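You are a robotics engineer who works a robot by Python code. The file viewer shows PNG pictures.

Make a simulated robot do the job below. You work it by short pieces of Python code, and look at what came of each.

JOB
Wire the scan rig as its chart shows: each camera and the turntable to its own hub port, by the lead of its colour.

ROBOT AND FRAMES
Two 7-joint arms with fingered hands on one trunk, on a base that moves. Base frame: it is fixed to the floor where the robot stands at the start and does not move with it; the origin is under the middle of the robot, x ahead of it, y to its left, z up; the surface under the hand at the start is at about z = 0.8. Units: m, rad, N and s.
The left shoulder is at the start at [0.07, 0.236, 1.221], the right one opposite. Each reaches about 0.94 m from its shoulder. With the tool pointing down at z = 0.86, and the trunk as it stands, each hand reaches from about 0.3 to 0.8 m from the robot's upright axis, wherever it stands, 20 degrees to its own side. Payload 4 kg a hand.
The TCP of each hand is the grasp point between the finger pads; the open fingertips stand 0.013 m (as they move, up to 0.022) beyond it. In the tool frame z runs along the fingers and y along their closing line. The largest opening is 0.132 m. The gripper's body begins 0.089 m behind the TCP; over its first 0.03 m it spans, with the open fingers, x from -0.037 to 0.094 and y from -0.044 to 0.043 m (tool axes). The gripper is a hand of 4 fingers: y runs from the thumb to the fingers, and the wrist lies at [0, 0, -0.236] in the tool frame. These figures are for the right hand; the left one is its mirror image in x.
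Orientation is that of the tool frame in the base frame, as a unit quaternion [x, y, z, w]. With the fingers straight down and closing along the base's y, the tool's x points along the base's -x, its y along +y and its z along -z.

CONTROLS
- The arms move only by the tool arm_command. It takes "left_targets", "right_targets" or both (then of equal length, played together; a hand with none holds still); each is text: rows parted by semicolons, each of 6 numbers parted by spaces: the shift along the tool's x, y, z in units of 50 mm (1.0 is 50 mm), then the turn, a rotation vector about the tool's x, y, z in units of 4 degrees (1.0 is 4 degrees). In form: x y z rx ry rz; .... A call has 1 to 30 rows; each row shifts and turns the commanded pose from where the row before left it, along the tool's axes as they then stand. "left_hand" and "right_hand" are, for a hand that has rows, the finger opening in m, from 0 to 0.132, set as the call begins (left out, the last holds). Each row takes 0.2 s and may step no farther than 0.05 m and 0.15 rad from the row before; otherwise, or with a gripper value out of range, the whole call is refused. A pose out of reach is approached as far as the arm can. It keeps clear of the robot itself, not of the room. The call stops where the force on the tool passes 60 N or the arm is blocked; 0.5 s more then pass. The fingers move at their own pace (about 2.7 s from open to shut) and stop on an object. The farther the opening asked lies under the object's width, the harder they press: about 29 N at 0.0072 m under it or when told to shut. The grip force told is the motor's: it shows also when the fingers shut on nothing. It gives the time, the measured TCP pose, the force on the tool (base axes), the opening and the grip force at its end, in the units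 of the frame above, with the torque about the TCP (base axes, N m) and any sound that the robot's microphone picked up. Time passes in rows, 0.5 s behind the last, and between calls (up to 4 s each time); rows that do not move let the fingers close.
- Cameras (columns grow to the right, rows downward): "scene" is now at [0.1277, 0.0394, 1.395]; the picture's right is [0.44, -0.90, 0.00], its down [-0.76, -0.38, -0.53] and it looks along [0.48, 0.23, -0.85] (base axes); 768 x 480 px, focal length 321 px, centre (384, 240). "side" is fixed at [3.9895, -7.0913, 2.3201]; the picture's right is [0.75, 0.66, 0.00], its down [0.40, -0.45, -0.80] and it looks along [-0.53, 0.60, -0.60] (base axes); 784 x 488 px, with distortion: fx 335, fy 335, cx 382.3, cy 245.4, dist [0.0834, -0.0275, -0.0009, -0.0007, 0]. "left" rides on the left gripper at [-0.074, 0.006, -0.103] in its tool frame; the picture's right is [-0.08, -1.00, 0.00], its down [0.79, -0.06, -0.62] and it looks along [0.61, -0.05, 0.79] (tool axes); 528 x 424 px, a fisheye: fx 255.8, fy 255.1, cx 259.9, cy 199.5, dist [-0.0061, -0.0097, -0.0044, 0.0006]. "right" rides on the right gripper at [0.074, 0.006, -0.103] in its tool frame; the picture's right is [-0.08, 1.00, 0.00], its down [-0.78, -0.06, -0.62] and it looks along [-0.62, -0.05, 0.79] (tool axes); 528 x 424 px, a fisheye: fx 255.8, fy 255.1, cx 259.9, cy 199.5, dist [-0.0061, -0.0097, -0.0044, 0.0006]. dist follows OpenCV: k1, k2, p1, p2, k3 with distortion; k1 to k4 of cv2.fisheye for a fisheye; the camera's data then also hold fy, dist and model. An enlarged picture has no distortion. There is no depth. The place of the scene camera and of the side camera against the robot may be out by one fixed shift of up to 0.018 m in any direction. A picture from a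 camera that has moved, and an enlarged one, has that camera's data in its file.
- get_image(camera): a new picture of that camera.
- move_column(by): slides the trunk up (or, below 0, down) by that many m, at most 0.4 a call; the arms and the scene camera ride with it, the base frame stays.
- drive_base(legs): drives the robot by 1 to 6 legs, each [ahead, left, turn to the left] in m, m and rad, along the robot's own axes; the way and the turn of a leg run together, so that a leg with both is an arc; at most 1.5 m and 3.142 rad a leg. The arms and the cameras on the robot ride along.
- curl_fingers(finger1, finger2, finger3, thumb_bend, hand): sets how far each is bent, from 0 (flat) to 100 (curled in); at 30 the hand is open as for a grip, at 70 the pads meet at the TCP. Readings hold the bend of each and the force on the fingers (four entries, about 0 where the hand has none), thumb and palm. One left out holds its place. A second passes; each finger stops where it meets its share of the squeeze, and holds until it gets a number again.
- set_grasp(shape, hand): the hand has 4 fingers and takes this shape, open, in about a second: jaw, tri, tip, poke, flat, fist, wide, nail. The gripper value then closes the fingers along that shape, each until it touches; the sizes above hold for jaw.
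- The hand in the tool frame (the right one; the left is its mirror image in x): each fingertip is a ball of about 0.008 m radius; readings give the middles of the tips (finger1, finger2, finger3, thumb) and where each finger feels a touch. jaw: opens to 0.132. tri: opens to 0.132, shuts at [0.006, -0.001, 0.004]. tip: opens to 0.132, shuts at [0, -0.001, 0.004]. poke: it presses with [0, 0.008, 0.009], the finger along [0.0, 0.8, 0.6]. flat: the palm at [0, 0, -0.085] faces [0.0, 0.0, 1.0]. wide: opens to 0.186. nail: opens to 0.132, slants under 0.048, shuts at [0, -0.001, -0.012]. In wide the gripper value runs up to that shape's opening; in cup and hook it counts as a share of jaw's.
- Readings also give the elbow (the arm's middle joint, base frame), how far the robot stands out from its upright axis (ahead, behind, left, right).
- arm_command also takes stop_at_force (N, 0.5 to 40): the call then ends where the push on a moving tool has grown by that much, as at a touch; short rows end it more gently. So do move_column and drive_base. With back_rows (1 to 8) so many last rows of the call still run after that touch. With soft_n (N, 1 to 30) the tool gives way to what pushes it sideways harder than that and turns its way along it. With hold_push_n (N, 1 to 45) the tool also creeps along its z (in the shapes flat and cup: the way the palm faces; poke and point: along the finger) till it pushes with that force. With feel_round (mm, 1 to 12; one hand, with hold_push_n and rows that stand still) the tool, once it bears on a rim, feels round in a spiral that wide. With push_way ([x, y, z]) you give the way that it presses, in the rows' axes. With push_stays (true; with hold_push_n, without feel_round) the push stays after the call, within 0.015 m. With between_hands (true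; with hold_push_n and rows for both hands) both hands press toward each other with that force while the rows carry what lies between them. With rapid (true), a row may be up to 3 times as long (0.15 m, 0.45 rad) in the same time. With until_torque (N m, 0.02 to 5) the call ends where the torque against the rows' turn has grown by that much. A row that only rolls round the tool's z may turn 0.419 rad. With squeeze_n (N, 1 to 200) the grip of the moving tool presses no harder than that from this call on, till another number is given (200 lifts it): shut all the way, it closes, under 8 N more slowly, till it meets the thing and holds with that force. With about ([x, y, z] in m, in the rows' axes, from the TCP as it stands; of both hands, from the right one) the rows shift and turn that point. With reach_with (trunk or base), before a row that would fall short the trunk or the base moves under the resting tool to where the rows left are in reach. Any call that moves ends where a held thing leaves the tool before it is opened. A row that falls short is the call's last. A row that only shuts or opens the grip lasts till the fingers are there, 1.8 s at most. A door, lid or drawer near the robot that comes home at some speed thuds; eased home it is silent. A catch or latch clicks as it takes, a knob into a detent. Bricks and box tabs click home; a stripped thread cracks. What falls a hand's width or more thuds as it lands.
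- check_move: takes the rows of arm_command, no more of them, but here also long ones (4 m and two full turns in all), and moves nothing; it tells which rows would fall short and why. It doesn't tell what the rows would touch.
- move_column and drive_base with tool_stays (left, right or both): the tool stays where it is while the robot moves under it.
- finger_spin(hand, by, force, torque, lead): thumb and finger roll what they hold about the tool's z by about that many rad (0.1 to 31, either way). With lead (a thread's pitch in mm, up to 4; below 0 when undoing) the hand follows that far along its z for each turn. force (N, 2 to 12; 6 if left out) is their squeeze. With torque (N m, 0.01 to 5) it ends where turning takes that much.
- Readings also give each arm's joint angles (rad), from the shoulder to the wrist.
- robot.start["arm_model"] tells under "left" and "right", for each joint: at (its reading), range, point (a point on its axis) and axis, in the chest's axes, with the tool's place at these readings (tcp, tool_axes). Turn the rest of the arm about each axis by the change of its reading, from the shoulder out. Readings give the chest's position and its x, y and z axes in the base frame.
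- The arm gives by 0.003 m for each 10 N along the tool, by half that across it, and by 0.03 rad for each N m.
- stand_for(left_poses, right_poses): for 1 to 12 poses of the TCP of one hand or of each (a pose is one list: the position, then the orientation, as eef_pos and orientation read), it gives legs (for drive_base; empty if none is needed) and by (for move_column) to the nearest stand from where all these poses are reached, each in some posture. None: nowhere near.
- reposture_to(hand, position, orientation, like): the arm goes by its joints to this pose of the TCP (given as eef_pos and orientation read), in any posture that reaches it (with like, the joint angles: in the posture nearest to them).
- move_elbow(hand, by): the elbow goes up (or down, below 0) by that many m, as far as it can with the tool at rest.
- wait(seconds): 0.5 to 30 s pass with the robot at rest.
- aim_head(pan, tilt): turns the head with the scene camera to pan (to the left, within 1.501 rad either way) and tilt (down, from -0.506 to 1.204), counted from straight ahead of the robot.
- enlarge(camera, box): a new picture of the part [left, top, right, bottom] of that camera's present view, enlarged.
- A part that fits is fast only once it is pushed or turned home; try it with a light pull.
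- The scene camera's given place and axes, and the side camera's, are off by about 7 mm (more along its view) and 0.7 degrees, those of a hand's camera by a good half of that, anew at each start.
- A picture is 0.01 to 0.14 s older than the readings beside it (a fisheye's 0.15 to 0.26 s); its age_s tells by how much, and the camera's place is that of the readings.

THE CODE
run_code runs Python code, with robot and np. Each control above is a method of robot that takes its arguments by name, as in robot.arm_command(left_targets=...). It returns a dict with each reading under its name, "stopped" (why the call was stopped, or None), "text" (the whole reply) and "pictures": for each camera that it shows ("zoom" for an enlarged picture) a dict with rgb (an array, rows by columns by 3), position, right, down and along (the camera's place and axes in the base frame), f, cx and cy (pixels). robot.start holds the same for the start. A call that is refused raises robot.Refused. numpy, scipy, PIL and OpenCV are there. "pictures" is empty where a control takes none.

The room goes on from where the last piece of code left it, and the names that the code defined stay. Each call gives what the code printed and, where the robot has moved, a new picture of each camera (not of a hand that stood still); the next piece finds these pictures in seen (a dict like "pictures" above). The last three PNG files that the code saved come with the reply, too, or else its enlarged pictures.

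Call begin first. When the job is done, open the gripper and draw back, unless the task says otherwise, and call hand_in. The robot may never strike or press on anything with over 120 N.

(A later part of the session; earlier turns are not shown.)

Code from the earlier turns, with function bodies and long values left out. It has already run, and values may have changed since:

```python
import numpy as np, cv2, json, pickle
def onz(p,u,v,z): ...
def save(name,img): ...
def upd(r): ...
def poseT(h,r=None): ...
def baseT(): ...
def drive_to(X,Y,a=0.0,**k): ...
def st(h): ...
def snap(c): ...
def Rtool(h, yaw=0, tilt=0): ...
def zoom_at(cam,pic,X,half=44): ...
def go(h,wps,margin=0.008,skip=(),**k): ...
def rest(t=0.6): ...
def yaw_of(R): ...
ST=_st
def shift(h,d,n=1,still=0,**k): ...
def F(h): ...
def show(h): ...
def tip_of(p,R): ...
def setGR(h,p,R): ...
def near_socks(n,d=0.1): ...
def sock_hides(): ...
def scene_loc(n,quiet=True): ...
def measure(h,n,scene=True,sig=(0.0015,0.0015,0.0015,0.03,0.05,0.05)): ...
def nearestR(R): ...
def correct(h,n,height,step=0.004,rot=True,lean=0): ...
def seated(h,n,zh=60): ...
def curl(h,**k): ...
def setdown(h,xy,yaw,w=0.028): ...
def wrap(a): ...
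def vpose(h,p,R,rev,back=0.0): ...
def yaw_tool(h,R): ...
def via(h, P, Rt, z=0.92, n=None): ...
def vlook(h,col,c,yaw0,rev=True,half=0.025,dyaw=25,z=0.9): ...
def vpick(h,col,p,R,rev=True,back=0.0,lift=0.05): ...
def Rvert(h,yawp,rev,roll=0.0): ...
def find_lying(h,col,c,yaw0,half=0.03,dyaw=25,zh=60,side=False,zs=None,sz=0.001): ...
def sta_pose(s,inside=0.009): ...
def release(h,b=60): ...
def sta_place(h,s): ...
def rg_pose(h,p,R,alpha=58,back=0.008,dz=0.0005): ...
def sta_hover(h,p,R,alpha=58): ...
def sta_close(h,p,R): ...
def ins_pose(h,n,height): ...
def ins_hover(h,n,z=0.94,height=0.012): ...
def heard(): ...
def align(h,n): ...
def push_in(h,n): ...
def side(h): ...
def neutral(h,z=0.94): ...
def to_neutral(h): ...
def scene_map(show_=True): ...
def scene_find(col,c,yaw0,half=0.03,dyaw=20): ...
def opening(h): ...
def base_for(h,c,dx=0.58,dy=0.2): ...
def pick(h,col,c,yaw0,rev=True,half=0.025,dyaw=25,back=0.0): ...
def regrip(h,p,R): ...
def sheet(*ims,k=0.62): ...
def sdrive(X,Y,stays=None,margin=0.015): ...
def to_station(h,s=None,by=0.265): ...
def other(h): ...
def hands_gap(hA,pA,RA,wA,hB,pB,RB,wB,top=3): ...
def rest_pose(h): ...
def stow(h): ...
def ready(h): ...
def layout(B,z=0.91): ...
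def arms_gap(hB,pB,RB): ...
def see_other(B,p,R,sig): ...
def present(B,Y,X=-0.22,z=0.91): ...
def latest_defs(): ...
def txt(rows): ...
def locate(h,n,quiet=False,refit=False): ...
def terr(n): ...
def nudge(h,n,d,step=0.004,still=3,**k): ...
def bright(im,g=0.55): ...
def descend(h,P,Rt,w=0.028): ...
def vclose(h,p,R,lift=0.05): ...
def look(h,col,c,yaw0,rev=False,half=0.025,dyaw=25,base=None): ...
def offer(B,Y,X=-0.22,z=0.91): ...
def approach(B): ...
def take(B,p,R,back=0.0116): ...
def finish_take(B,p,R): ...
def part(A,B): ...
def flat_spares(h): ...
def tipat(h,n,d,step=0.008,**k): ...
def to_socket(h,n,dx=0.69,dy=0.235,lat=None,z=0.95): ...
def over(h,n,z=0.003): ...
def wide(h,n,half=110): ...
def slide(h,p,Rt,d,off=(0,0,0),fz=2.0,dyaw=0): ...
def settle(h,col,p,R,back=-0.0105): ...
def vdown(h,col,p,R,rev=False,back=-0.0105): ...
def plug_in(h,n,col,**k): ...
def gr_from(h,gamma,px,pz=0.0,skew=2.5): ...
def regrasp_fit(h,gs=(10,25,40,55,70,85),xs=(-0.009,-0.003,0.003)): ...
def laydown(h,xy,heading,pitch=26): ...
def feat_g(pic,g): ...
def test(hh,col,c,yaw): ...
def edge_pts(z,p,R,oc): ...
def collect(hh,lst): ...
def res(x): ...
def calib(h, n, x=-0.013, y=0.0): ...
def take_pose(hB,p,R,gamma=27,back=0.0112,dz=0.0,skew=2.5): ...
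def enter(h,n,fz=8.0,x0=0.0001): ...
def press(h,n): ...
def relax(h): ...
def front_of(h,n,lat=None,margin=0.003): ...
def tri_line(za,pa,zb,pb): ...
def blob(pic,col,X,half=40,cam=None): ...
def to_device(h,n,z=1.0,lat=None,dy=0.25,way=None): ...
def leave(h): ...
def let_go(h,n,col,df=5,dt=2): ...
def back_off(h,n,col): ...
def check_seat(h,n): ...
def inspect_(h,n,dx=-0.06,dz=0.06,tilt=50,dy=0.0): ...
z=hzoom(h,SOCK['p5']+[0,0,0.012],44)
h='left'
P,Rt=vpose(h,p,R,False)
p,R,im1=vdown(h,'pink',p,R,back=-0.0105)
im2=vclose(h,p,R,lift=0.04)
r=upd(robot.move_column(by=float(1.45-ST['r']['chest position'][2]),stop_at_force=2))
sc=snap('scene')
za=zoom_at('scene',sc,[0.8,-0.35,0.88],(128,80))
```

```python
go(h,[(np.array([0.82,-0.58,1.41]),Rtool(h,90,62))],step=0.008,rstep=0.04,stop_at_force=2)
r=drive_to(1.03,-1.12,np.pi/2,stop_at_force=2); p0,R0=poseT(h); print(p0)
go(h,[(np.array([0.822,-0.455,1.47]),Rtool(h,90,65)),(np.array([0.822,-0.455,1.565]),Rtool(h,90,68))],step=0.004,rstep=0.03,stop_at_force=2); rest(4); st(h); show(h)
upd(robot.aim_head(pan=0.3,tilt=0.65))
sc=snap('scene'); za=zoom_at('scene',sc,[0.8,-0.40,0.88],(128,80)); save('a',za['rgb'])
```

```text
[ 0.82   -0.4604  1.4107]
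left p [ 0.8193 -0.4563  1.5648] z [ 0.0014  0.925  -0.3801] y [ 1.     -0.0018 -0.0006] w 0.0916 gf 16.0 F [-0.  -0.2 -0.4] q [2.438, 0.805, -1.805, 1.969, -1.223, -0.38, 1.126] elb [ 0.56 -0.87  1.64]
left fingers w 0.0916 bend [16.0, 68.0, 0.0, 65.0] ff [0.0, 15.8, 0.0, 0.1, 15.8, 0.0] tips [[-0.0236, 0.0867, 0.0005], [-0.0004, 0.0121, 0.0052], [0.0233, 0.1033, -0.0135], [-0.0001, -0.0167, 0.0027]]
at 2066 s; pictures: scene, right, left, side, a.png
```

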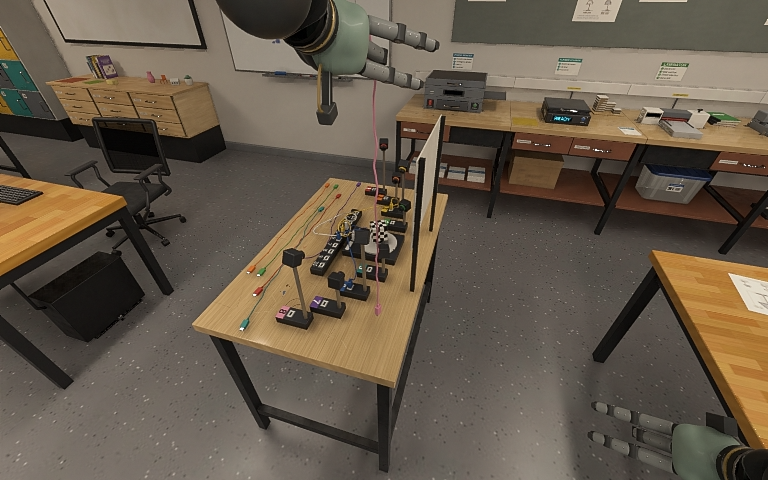

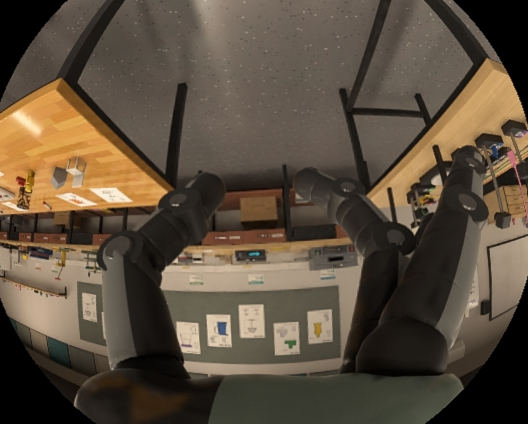

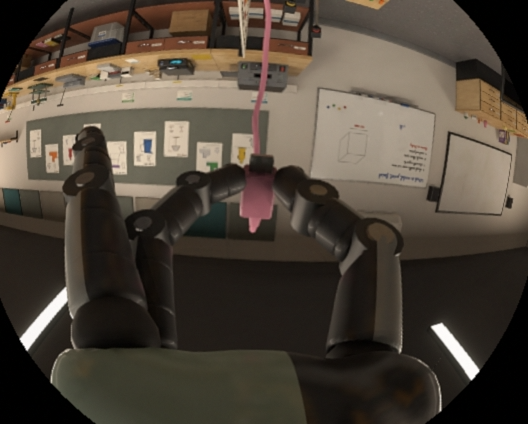

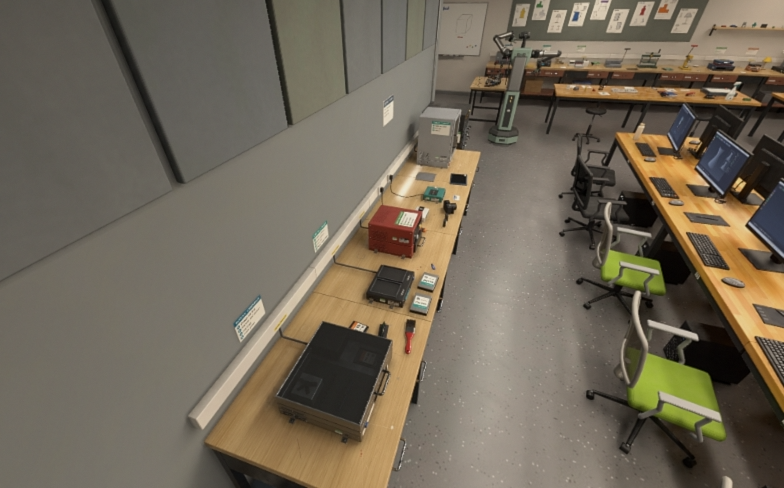

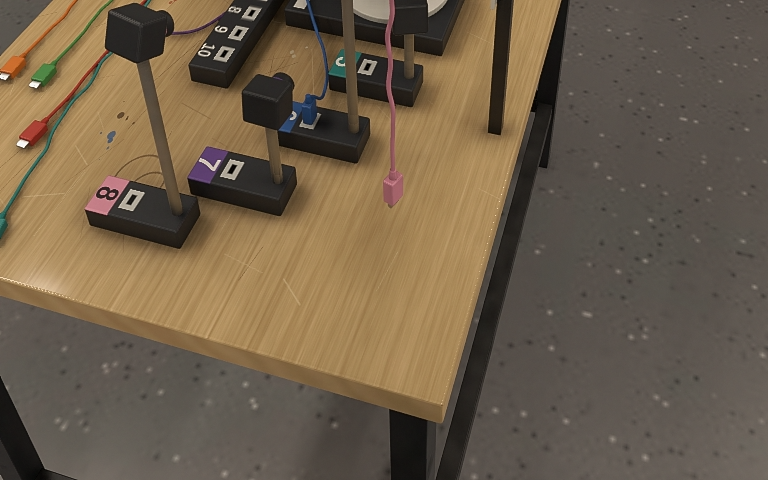

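```python
import os, glob
import ast
DEFS={}
for fn in sorted(glob.glob('lib*.py'), key=lambda s:(len(s),s)):
    s_=open(fn).read()
    try: tr_=ast.parse(s_)
    except Exception as e: print(fn,e); continue
    for nd in tr_.body:
        if isinstance(nd,ast.FunctionDef):
            DEFS[nd.name]=(fn,ast.get_source_segment(s_,nd))
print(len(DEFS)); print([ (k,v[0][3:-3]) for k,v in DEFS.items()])
def src(*names):
    for n in names:
        if n in DEFS: print('#',DEFS[n][0]); print(DEFS[n][1])
        else: print('# no',n)
src('go','drive_to','poseT','Rtool','stow','laydown','trunk_to','st','show','F','shift','release','grip','relbase','sdrive','upd')
```

```text
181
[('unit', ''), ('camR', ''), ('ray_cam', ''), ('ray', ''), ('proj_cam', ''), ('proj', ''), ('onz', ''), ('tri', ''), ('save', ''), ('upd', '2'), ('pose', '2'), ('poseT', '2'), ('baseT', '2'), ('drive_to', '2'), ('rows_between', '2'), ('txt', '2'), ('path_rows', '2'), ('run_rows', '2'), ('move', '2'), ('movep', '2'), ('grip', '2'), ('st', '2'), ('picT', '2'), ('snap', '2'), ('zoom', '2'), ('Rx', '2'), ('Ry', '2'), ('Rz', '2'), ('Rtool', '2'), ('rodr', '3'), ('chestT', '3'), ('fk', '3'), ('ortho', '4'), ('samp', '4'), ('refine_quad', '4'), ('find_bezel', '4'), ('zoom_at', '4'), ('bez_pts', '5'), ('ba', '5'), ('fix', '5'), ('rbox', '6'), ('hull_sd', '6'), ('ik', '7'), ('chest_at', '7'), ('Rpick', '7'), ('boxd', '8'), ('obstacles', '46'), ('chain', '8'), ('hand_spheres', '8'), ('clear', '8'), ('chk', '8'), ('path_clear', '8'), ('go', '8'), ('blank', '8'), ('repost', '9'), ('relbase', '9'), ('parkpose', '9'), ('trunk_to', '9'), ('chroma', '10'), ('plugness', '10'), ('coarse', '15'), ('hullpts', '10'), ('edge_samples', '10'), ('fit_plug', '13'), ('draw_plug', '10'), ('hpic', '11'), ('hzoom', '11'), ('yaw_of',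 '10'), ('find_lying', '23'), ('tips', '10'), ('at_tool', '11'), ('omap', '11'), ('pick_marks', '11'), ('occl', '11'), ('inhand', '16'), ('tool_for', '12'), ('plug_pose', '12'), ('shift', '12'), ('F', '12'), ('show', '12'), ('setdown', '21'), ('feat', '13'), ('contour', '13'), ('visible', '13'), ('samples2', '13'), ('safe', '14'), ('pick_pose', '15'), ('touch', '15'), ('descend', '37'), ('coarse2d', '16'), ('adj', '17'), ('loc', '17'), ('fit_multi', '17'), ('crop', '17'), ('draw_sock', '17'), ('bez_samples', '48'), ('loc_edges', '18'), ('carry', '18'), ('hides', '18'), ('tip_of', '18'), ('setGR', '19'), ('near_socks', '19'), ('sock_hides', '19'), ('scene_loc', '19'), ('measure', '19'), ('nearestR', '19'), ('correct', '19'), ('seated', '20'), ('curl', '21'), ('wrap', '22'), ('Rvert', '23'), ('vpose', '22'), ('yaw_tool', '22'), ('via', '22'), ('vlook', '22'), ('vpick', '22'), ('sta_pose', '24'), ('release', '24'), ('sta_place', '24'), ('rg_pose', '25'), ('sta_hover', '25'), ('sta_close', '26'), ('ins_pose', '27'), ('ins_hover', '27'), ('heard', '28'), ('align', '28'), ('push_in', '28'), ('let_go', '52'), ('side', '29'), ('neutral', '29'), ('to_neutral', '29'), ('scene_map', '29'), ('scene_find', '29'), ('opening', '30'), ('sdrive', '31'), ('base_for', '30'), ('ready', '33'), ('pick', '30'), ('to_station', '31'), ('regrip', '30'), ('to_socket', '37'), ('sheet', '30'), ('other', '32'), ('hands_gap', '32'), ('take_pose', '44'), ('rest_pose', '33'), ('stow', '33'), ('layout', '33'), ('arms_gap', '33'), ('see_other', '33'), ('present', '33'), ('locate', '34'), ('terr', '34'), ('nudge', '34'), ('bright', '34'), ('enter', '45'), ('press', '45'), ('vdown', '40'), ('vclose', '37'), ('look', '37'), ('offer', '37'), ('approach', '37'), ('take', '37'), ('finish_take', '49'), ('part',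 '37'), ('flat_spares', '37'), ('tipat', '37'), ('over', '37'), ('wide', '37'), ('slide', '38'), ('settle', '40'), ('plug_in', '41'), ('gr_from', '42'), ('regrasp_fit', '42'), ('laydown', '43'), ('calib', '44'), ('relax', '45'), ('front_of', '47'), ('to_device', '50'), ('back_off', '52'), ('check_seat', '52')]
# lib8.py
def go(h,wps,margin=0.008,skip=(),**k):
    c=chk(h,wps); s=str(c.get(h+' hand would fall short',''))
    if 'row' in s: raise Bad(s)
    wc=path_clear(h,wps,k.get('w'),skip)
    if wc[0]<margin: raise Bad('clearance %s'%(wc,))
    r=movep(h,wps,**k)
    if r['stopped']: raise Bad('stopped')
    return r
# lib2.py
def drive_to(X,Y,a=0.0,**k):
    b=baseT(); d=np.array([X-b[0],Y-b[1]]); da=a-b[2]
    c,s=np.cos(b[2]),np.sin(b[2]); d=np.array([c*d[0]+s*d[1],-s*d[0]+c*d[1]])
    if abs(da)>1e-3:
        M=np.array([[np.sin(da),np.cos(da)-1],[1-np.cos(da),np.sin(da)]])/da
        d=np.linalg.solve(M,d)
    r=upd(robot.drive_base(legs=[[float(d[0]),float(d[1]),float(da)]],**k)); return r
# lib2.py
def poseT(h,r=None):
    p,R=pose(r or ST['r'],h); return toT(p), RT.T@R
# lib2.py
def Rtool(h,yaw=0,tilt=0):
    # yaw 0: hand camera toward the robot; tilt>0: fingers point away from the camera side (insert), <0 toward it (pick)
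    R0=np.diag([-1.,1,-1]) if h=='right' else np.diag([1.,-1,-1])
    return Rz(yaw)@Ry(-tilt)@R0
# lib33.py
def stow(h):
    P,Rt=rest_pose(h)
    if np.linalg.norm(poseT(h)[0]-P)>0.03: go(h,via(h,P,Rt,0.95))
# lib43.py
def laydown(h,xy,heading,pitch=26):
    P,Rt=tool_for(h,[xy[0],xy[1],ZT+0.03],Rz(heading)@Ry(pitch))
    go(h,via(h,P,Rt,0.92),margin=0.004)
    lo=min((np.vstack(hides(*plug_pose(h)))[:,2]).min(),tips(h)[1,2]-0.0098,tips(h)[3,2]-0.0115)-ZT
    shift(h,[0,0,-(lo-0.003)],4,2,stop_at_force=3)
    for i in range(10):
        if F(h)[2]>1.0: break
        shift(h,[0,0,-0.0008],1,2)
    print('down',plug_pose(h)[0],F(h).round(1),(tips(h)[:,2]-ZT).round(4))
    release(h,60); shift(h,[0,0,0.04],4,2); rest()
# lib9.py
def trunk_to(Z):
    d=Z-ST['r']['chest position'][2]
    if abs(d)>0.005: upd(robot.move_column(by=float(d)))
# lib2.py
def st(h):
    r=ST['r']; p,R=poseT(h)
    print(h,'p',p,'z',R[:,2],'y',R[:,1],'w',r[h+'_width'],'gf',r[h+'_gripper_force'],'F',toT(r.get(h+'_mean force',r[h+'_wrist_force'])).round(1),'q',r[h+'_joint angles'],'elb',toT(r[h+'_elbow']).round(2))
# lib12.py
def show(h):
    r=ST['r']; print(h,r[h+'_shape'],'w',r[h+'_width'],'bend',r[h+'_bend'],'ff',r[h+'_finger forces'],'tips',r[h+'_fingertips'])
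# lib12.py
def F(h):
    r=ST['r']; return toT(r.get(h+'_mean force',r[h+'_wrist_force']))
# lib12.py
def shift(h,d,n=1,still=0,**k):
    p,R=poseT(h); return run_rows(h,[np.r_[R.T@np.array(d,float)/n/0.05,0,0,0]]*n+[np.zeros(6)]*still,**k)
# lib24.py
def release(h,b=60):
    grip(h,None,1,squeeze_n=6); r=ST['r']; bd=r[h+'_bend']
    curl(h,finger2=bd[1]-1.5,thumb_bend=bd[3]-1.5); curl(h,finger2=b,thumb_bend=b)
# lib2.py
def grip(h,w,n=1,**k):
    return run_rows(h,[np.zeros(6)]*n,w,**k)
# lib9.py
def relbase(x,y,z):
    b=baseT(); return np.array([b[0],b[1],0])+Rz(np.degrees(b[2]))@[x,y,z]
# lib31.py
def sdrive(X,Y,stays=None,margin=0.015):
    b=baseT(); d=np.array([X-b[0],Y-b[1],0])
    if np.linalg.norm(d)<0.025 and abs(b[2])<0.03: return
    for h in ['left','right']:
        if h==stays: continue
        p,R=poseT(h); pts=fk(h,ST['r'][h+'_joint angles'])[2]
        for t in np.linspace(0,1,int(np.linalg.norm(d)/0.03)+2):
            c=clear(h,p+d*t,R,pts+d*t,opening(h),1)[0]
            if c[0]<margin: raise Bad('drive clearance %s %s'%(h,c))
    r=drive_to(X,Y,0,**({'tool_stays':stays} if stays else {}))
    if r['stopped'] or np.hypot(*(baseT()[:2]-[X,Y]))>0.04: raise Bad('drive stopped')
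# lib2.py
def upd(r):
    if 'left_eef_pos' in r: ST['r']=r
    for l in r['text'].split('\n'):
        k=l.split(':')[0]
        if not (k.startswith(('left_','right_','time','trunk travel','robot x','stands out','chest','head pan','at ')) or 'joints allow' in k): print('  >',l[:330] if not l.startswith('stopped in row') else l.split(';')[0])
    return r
at 2066 s; pictures: none, as the robot has not moved
```

```python
src('look','vdown','vclose','settle','offer','approach','take','take_pose','finish_take','part','flat_spares','to_socket','to_device','front_of','calib','over','plug_in','enter','press','relax','let_go','back_off','check_seat')
```

```text
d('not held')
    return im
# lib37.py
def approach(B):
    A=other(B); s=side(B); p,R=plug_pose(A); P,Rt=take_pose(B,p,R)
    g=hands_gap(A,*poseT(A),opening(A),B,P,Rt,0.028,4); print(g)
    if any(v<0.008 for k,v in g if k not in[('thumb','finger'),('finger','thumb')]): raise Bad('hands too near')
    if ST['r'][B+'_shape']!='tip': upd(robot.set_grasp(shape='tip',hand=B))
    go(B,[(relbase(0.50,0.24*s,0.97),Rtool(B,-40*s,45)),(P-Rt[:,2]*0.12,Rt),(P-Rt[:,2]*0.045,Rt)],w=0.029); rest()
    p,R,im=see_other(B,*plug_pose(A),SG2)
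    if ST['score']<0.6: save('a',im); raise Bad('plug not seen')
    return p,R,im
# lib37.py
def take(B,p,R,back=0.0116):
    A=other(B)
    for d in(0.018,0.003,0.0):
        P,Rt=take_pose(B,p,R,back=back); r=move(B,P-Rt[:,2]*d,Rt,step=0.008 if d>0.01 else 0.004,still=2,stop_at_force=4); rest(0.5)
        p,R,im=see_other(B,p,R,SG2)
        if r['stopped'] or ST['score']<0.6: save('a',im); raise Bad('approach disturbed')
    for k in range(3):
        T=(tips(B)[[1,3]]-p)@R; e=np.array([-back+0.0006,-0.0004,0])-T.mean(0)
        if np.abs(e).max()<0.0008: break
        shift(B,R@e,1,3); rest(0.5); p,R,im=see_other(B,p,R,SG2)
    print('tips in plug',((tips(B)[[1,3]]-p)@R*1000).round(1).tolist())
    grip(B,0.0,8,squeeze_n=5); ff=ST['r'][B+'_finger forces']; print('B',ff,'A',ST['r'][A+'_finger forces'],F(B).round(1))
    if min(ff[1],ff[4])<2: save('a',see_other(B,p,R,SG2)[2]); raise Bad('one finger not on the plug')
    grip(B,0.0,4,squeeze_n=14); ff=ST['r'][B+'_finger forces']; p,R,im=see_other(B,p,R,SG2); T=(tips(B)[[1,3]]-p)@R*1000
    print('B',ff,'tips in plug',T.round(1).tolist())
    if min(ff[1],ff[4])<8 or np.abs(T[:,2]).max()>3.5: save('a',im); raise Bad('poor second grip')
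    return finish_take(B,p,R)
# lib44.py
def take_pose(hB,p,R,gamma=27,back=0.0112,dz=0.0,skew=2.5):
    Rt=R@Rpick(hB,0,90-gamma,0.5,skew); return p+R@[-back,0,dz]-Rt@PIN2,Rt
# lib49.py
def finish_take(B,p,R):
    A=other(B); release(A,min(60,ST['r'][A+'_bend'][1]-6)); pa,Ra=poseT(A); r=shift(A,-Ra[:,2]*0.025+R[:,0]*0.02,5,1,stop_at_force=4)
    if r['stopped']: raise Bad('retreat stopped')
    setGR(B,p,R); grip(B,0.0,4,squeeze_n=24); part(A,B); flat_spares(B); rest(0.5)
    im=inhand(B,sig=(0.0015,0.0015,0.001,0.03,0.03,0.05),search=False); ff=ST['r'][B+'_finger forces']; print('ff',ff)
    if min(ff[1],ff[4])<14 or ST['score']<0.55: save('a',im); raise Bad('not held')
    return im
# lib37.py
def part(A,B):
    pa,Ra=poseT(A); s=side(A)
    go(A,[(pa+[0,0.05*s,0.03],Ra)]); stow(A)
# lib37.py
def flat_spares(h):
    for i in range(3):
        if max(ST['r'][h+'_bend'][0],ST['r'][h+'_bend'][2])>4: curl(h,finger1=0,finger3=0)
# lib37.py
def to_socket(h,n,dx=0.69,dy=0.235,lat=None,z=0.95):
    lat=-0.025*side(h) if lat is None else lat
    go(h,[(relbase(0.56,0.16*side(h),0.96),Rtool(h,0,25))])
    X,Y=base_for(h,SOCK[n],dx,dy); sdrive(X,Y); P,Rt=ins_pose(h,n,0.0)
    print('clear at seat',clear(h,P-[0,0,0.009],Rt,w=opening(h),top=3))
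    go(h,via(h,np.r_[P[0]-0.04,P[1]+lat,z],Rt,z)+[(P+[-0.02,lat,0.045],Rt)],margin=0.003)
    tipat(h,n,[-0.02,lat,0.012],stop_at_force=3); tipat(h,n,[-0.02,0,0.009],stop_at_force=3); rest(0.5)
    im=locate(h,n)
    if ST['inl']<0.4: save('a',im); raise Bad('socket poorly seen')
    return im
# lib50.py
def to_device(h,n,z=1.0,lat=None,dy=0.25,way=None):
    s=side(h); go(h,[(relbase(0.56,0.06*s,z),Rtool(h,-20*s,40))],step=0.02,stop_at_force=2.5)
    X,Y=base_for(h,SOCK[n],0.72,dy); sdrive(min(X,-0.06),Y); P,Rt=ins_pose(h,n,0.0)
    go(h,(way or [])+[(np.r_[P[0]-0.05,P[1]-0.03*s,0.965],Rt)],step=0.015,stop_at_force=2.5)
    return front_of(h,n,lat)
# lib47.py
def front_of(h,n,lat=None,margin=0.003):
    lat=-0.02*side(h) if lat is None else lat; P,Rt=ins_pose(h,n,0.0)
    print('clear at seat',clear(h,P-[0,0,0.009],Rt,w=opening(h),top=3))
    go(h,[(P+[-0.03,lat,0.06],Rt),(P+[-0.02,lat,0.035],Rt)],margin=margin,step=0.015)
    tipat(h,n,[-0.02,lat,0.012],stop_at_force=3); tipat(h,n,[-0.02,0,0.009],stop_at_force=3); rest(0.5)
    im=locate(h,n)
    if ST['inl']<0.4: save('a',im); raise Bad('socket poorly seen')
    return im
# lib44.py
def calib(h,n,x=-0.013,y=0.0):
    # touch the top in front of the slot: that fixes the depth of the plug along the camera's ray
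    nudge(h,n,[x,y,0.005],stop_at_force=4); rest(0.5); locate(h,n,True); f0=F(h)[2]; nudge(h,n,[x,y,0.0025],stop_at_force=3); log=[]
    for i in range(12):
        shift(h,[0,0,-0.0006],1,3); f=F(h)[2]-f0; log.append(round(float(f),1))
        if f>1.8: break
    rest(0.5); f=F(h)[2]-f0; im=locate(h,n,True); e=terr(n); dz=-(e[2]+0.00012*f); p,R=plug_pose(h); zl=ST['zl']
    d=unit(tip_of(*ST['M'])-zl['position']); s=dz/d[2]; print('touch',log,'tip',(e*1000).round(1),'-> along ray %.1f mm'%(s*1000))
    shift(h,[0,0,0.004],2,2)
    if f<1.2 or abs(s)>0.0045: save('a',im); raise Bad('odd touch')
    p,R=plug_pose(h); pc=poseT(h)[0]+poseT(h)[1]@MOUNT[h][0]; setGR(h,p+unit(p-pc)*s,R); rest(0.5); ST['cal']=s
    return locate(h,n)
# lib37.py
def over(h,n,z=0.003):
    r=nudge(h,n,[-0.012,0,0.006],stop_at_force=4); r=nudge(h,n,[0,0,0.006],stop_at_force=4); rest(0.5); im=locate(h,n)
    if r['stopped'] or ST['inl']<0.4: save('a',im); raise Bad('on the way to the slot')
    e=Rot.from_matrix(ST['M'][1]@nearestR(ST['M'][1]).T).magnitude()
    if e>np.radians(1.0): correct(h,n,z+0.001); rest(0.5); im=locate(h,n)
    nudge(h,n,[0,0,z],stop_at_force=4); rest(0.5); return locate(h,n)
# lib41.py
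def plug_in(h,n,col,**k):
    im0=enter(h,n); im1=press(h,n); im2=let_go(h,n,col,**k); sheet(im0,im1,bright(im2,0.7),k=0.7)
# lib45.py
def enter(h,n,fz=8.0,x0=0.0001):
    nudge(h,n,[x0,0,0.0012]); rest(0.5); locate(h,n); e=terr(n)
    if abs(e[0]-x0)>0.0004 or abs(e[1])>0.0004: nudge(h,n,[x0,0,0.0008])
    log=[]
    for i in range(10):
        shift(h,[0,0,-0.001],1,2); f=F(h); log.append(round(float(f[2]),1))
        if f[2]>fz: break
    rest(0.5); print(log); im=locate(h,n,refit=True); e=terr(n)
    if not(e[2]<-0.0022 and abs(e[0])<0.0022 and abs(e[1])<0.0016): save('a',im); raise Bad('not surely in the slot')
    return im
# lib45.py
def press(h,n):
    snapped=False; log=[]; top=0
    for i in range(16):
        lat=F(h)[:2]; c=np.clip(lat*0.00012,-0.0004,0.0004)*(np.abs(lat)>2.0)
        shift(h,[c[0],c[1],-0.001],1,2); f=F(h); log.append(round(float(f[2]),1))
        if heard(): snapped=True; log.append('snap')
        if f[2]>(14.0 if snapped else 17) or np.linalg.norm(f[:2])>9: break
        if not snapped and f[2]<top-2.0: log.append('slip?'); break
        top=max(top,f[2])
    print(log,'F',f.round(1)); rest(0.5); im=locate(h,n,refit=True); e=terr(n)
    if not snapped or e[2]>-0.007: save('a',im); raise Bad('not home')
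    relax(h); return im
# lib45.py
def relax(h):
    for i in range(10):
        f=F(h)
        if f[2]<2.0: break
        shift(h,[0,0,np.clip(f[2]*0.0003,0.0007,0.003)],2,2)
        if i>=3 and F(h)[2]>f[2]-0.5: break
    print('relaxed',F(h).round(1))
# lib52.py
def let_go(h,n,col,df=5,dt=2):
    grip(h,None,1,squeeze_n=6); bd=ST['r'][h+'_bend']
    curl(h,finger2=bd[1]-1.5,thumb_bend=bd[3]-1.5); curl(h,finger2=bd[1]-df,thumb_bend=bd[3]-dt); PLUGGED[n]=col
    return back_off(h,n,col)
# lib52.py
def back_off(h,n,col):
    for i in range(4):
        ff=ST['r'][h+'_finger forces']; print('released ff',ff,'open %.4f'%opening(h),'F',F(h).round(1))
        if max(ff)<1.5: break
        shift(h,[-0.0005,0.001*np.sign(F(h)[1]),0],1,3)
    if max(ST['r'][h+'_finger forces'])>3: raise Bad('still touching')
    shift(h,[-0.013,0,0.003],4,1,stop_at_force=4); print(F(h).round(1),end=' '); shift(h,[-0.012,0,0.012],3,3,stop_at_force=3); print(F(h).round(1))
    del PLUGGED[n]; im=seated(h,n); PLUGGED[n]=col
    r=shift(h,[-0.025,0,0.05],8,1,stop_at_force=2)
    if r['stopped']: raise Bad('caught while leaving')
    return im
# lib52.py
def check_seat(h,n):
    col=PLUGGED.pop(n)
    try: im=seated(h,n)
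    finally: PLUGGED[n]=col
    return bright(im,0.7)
at 2066 s; pictures: none, as the robot has not moved
```

```python
src('nudge','tipat','locate','wide','sheet','scene_map','scene_find','find_lying','vlook','vpose','Rvert','via','ready','base_for','rest_pose','obstacles','clear','movep','run_rows','path_rows','omap','ortho','hzoom','hpic','zoom_at','snap','zoom','bright','ins_pose','tool_for','plug_pose','regrasp_fit','terr','side','curl')
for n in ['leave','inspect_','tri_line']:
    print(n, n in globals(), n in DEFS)
```

```text
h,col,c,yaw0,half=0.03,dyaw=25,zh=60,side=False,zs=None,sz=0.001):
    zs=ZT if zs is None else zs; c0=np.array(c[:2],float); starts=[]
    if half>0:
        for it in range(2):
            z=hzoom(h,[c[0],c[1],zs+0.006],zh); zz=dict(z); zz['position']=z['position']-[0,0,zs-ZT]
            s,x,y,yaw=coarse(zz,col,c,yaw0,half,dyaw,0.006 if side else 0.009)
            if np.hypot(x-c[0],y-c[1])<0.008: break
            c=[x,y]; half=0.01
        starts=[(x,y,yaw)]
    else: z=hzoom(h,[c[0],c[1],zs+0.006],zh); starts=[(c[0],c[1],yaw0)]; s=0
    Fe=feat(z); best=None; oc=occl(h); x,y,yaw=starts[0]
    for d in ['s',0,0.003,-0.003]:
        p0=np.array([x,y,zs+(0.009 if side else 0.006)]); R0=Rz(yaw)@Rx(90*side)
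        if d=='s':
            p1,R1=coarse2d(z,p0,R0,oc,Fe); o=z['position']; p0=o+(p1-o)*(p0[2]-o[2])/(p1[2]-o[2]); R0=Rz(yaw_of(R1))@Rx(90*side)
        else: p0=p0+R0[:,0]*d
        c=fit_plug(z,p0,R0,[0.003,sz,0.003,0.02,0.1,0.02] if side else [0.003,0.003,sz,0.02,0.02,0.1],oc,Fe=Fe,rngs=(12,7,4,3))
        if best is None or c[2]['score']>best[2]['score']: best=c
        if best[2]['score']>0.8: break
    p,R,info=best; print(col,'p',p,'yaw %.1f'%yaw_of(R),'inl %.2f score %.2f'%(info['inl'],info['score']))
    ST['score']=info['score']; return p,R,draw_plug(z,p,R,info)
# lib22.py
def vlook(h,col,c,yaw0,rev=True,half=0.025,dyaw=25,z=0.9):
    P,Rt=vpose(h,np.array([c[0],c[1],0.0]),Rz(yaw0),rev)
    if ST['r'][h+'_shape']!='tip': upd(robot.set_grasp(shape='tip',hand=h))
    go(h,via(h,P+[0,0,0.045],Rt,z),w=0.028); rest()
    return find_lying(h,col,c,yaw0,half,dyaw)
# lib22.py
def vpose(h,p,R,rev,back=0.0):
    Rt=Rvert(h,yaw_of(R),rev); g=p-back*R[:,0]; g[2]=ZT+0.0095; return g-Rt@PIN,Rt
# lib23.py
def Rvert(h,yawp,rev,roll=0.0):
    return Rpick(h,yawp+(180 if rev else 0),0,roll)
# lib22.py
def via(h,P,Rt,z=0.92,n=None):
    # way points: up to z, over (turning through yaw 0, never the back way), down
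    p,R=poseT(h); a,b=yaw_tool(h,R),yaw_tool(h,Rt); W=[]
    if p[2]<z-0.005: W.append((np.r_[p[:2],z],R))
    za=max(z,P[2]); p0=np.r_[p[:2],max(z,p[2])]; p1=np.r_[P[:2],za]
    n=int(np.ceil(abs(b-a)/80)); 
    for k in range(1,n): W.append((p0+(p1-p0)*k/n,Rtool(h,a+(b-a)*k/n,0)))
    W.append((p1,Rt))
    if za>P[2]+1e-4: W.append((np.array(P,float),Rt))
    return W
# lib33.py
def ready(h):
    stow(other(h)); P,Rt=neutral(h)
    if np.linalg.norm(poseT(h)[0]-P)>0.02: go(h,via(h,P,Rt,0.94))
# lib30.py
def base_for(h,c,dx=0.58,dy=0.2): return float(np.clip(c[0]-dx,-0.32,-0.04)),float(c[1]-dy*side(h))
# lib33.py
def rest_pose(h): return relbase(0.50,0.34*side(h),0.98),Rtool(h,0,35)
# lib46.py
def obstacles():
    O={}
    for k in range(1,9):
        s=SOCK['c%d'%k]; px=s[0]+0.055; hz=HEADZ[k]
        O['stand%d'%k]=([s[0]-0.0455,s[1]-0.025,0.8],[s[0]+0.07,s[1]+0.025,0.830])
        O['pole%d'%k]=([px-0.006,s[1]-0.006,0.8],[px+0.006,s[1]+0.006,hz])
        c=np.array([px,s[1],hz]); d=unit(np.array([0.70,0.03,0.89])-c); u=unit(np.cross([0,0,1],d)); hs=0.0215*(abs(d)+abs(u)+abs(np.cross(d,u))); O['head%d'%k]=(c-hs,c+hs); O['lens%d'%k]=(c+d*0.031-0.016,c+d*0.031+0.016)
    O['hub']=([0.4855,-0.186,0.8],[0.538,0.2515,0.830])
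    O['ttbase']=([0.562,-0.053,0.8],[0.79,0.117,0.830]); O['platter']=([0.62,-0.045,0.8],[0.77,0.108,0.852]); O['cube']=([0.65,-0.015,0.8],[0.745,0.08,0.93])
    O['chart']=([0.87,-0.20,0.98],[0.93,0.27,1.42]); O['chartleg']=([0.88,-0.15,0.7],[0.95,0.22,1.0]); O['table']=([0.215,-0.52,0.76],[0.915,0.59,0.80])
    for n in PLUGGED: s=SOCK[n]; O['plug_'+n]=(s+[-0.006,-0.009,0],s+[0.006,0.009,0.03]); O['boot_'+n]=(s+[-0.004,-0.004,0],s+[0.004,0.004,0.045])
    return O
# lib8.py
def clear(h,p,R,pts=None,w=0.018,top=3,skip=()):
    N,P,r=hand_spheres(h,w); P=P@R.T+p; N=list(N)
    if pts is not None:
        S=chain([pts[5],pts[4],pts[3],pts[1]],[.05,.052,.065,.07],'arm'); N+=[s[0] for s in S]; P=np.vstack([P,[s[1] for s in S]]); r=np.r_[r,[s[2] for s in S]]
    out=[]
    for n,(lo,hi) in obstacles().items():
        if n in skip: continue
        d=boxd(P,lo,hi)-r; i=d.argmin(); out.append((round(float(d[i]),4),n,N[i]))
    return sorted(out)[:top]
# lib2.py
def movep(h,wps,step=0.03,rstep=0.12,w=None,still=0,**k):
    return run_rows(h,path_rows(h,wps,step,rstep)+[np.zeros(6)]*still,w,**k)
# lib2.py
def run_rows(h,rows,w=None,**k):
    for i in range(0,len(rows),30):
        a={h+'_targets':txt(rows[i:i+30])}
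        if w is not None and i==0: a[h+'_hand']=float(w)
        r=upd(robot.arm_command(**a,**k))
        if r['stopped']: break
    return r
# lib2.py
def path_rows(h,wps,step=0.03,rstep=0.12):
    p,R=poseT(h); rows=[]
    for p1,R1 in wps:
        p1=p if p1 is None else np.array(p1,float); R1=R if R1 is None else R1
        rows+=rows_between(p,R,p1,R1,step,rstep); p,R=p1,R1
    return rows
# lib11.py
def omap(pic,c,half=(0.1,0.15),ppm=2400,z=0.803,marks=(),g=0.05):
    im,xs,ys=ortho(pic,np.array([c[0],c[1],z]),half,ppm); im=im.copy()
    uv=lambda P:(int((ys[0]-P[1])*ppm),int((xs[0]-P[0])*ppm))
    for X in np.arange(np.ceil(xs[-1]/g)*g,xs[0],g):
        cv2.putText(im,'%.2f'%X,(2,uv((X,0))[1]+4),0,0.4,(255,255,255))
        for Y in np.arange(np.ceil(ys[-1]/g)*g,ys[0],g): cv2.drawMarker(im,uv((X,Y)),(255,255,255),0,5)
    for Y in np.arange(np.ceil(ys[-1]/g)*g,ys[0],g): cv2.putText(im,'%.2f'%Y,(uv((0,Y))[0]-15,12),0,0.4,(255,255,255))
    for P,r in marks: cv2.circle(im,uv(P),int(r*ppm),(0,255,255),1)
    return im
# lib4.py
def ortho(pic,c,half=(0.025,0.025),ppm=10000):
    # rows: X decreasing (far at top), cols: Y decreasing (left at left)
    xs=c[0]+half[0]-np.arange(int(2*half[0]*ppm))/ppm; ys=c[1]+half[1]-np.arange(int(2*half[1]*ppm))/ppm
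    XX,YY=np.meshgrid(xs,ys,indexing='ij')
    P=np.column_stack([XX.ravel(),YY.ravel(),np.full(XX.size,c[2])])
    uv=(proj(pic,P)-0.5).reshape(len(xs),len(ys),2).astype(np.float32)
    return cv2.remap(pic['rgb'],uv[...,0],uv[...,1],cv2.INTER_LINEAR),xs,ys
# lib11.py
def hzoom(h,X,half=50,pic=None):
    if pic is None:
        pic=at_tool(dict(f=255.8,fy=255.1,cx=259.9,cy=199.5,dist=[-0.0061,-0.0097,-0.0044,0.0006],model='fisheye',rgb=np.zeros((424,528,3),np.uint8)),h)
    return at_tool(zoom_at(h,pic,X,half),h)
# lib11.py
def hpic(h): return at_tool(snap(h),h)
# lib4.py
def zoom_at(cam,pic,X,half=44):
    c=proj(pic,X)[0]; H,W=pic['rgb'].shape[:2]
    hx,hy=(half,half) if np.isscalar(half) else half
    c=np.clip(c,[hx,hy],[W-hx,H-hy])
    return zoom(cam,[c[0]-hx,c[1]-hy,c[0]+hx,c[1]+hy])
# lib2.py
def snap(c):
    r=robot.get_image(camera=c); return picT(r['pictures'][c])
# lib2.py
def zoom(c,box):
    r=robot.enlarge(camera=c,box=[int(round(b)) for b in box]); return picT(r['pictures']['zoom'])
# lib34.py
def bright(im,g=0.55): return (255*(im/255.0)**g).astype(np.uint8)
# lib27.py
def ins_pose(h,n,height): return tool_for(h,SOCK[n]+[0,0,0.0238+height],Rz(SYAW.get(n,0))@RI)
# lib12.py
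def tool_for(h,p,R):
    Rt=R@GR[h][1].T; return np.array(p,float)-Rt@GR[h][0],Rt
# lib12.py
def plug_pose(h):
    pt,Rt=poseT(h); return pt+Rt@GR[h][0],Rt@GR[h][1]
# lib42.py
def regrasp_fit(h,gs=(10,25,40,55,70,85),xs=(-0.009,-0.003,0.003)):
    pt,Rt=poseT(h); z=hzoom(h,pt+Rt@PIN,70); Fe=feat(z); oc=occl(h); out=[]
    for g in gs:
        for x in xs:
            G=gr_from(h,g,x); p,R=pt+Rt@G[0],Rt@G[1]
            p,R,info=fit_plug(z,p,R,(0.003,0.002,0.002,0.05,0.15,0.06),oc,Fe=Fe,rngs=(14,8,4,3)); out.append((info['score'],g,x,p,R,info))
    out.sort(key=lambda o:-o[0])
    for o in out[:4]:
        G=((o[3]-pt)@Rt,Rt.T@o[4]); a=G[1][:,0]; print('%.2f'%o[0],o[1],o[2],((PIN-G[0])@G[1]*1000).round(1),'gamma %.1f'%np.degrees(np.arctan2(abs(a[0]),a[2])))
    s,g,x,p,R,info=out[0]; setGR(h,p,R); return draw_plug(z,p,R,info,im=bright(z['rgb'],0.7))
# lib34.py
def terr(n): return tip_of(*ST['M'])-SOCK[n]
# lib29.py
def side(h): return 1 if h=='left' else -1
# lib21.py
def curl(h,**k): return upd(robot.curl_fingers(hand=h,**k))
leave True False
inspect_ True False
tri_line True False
at 2066 s; pictures: none, as the robot has not moved
```

```python
src('look','vdown','vclose','settle','offer','nudge','tipat','locate','wide','sheet','scene_map','scene_find','seated','see_other','inhand')
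```

```text
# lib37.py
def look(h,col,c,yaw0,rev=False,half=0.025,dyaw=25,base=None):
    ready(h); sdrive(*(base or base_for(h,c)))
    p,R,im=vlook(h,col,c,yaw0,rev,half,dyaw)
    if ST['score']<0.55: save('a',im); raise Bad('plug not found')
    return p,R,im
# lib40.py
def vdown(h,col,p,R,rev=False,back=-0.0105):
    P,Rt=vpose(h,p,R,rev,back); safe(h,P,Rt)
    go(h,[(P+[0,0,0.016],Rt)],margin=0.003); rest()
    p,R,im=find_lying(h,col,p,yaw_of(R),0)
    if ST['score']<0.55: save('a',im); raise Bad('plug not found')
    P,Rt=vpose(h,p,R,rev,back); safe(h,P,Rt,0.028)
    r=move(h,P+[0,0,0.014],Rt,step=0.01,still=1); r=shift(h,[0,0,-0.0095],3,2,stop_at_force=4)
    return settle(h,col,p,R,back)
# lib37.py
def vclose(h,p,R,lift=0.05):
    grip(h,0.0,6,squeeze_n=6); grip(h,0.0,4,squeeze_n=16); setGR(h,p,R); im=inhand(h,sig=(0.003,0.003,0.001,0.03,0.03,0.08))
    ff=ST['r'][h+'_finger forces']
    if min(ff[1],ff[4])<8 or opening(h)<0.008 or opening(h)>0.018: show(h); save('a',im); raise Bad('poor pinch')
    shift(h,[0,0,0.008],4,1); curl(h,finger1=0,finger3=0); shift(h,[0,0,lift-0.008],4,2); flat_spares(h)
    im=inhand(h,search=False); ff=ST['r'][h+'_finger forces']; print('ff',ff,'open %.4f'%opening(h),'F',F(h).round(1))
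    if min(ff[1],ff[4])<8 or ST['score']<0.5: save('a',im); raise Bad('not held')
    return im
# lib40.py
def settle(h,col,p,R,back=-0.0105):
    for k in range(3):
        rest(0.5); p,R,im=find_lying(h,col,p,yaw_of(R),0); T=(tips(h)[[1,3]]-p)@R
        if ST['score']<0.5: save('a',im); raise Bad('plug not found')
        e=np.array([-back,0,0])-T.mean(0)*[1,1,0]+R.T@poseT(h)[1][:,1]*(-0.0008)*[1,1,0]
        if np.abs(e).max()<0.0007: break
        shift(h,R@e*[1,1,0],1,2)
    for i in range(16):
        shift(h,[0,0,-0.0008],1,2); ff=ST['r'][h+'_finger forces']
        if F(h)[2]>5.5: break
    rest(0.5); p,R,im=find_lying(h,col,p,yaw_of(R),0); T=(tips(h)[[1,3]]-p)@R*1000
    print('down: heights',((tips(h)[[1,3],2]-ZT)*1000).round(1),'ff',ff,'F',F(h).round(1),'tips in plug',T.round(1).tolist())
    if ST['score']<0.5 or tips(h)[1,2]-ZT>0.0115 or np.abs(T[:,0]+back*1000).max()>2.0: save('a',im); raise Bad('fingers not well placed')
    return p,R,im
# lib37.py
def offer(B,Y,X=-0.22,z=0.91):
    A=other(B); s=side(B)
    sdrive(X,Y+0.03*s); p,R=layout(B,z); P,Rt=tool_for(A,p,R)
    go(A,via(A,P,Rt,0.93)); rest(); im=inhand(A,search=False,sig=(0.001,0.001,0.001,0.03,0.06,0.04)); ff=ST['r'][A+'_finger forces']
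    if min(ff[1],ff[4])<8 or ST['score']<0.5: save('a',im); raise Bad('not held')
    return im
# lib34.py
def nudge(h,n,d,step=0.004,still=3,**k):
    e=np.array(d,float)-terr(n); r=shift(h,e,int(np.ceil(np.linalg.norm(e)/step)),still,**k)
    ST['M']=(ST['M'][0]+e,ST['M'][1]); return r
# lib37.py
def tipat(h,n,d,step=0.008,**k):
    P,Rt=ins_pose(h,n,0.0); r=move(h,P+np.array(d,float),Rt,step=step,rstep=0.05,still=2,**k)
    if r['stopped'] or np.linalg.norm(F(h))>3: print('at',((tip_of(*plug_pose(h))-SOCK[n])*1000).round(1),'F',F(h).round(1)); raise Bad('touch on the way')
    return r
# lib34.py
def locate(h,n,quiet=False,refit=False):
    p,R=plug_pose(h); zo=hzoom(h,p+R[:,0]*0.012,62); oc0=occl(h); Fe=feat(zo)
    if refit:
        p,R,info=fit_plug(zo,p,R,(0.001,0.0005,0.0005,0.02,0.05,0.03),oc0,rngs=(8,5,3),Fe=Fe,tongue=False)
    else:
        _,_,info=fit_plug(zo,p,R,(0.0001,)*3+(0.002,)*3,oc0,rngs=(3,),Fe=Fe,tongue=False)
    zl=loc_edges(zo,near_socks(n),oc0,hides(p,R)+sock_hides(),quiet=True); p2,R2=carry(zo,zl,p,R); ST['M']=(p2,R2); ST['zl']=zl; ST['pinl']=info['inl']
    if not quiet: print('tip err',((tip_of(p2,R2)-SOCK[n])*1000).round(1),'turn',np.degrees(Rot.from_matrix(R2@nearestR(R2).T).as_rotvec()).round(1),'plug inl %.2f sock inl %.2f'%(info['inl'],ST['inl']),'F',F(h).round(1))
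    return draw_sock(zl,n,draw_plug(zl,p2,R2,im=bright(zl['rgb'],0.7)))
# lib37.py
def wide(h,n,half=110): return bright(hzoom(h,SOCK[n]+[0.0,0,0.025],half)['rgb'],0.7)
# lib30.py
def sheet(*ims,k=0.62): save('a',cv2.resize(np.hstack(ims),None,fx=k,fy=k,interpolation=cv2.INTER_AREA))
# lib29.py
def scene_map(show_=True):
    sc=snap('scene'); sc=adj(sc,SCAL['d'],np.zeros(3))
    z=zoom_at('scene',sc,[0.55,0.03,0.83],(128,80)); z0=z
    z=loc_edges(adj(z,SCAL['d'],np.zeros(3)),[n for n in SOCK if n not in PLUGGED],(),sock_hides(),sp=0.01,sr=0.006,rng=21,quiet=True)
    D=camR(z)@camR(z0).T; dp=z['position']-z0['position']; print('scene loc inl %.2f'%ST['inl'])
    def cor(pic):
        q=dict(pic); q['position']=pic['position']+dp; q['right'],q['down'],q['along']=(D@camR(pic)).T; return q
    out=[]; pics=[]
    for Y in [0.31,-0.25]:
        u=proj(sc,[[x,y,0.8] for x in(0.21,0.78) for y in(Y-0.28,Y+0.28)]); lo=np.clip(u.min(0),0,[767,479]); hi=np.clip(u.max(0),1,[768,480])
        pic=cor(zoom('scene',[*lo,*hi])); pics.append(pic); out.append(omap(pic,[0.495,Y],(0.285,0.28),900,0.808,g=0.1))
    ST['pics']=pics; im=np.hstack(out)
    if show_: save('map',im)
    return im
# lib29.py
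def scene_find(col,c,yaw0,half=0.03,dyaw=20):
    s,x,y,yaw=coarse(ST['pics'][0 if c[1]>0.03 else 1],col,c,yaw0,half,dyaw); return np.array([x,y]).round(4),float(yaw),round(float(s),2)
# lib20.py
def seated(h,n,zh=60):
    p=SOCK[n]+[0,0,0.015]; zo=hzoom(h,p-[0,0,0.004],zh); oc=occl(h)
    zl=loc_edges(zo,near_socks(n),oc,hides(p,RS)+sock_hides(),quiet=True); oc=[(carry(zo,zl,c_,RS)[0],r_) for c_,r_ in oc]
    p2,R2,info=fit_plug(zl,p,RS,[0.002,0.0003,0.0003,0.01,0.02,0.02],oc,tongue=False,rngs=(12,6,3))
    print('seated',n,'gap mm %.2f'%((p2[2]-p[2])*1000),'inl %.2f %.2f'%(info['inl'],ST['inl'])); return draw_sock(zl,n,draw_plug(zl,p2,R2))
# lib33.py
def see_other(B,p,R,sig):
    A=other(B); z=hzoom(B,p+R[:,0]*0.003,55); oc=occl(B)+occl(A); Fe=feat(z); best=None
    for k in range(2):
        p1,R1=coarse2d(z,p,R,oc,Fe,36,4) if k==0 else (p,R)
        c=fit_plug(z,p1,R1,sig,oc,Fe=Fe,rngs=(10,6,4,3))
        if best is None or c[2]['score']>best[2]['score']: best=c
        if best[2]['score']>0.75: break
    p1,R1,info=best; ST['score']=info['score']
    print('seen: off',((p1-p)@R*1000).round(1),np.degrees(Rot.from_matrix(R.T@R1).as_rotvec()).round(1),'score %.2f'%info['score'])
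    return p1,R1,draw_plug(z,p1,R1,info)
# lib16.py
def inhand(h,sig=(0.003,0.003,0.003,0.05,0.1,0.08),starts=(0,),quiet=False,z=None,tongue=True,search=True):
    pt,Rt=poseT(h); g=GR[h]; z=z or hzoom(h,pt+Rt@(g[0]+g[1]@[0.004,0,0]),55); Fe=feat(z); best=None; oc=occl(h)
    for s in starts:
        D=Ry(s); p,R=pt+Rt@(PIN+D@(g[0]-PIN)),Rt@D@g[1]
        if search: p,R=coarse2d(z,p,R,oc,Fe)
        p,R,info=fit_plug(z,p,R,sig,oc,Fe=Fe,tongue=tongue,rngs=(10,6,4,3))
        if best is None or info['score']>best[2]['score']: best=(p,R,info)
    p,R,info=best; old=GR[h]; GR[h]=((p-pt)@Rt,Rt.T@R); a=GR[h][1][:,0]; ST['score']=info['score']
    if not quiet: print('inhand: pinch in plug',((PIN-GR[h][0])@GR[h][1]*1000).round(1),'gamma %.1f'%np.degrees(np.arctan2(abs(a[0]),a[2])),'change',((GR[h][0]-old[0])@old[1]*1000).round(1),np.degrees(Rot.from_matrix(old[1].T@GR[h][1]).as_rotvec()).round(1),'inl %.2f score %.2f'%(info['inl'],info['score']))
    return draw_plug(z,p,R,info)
at 2066 s; pictures: none, as the robot has not moved
```

```python
st('left'); st('right'); show('left'); print(baseT(), ST['r']['chest position'])
sc=snap('scene'); save('a',sc['rgb']); save('b',snap('left')['rgb']); save('c',snap('side')['rgb'])
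```

```text
left p [ 0.8193 -0.4563  1.5648] z [ 0.0014  0.925  -0.3801] y [ 1.     -0.0018 -0.0006] w 0.0916 gf 16.1 F [-0.3 -0.2  0.1] q [2.438, 0.805, -1.805, 1.969, -1.223, -0.38, 1.126] elb [ 0.56 -0.87  1.64]
right p [ 1.3757 -0.6232  1.0744] z [ 0.0014  0.5763 -0.8172] y [-1.      0.0049  0.0018] w 0.1188 gf 0.1 F [-0.4 -0.2 -0.1] q [1.754, 1.368, -2.222, 2.255, -0.648, -0.667, 0.579] elb [ 1.6  -0.96  1.45]
left fingers w 0.0916 bend [16.0, 68.0, 0.0, 65.0] ff [0.0, 15.8, 0.0, 0.1, 15.7, 0.0] tips [[-0.0236, 0.0867, 0.0005], [-0.0004, 0.0121, 0.0052], [0.0233, 0.1033, -0.0135], [-0.0001, -0.0167, 0.0027]]
[ 1.0275 -1.1203  1.5703] [1.3833, -0.6257, 1.4495]
at 2066 s; pictures: a.png, b.png, c.png
```

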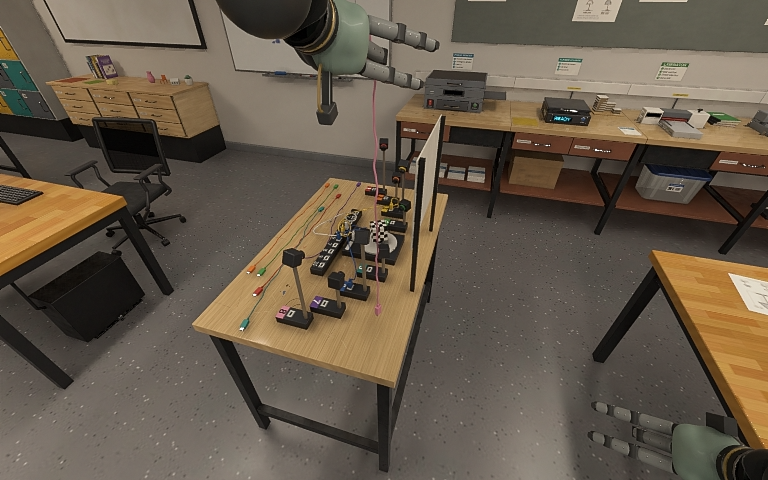

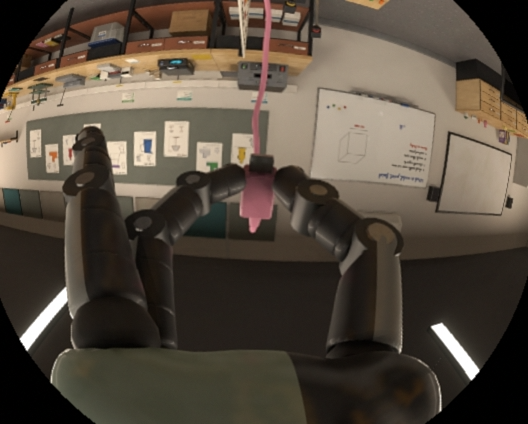

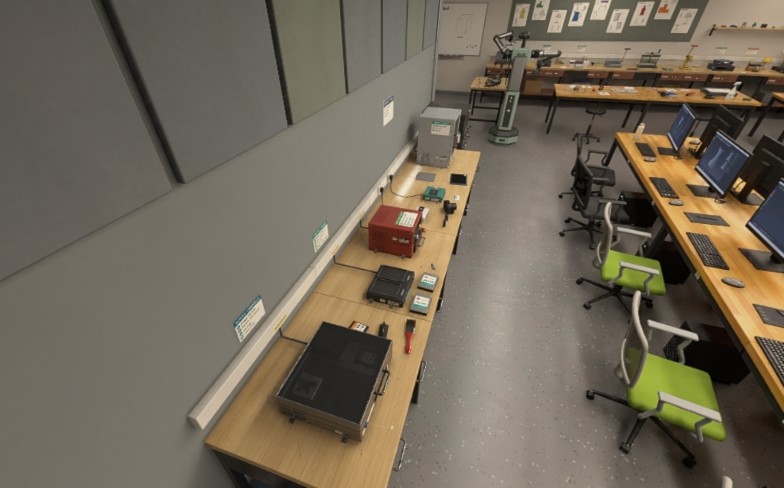

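```python
src('layout','onz','neutral','yaw_tool')
for uv,z in [((172,293),0),((145,315),0),((55,345),0),((70,386),0),((127,197),0.75),((0,272),0.75),((0,158),0.75),((185,222),0),((263,428),0),((385,470),0)]:
    print(uv,onz(sc,uv,z))
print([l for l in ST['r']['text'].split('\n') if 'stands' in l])
z=zoom_at('scene',sc,[0.82,-0.42,0.9],30); save('a',z['rgb'])
```

```text
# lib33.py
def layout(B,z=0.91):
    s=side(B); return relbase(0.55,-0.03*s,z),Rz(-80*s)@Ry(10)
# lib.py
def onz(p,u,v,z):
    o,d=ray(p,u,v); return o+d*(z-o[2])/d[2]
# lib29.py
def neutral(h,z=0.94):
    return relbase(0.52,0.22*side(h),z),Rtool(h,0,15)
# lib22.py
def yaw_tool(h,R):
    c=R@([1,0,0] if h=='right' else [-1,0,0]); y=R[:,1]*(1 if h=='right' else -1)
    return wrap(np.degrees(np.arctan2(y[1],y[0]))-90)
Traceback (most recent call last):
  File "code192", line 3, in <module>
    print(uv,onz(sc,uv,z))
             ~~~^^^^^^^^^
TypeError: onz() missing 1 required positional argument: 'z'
at 2066 s; pictures: none, as the robot has not moved
```

```python
for uv,z in [((172,293),0),((145,315),0),((55,345),0),((70,386),0),((127,197),0.75),((0,272),0.75),((0,158),0.75),((185,222),0),((263,428),0),((385,470),0)]:
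    print(uv,onz(sc,*uv,z))
print([l for l in ST['r']['text'].split('\n') if 'stands' in l])
z=zoom_at('scene',sc,[0.82,-0.42,0.9],30); save('a',z['rgb'])
```

```text
(172, 293) [-0.8764  0.0978  0.    ]
(145, 315) [-0.8909 -0.1095  0.    ]
(55, 345) [-1.2116 -0.4426  0.    ]
(70, 386) [-0.8646 -0.6009  0.    ]
(127, 197) [-0.8548  0.1357  0.75  ]
(0, 272) [-0.8014 -0.4931  0.75  ]
(0, 158) [-2.2003  0.2986  0.75  ]
(185, 222) [-1.4623  0.8419  0.    ]
(263, 428) [ 0.2422 -0.4825  0.    ]
(385, 470) [ 0.854 -0.476  0.   ]
['stands out: [0.68, 0.288, 0.537, 0.648]']
at 2066 s; pictures: a.png
```

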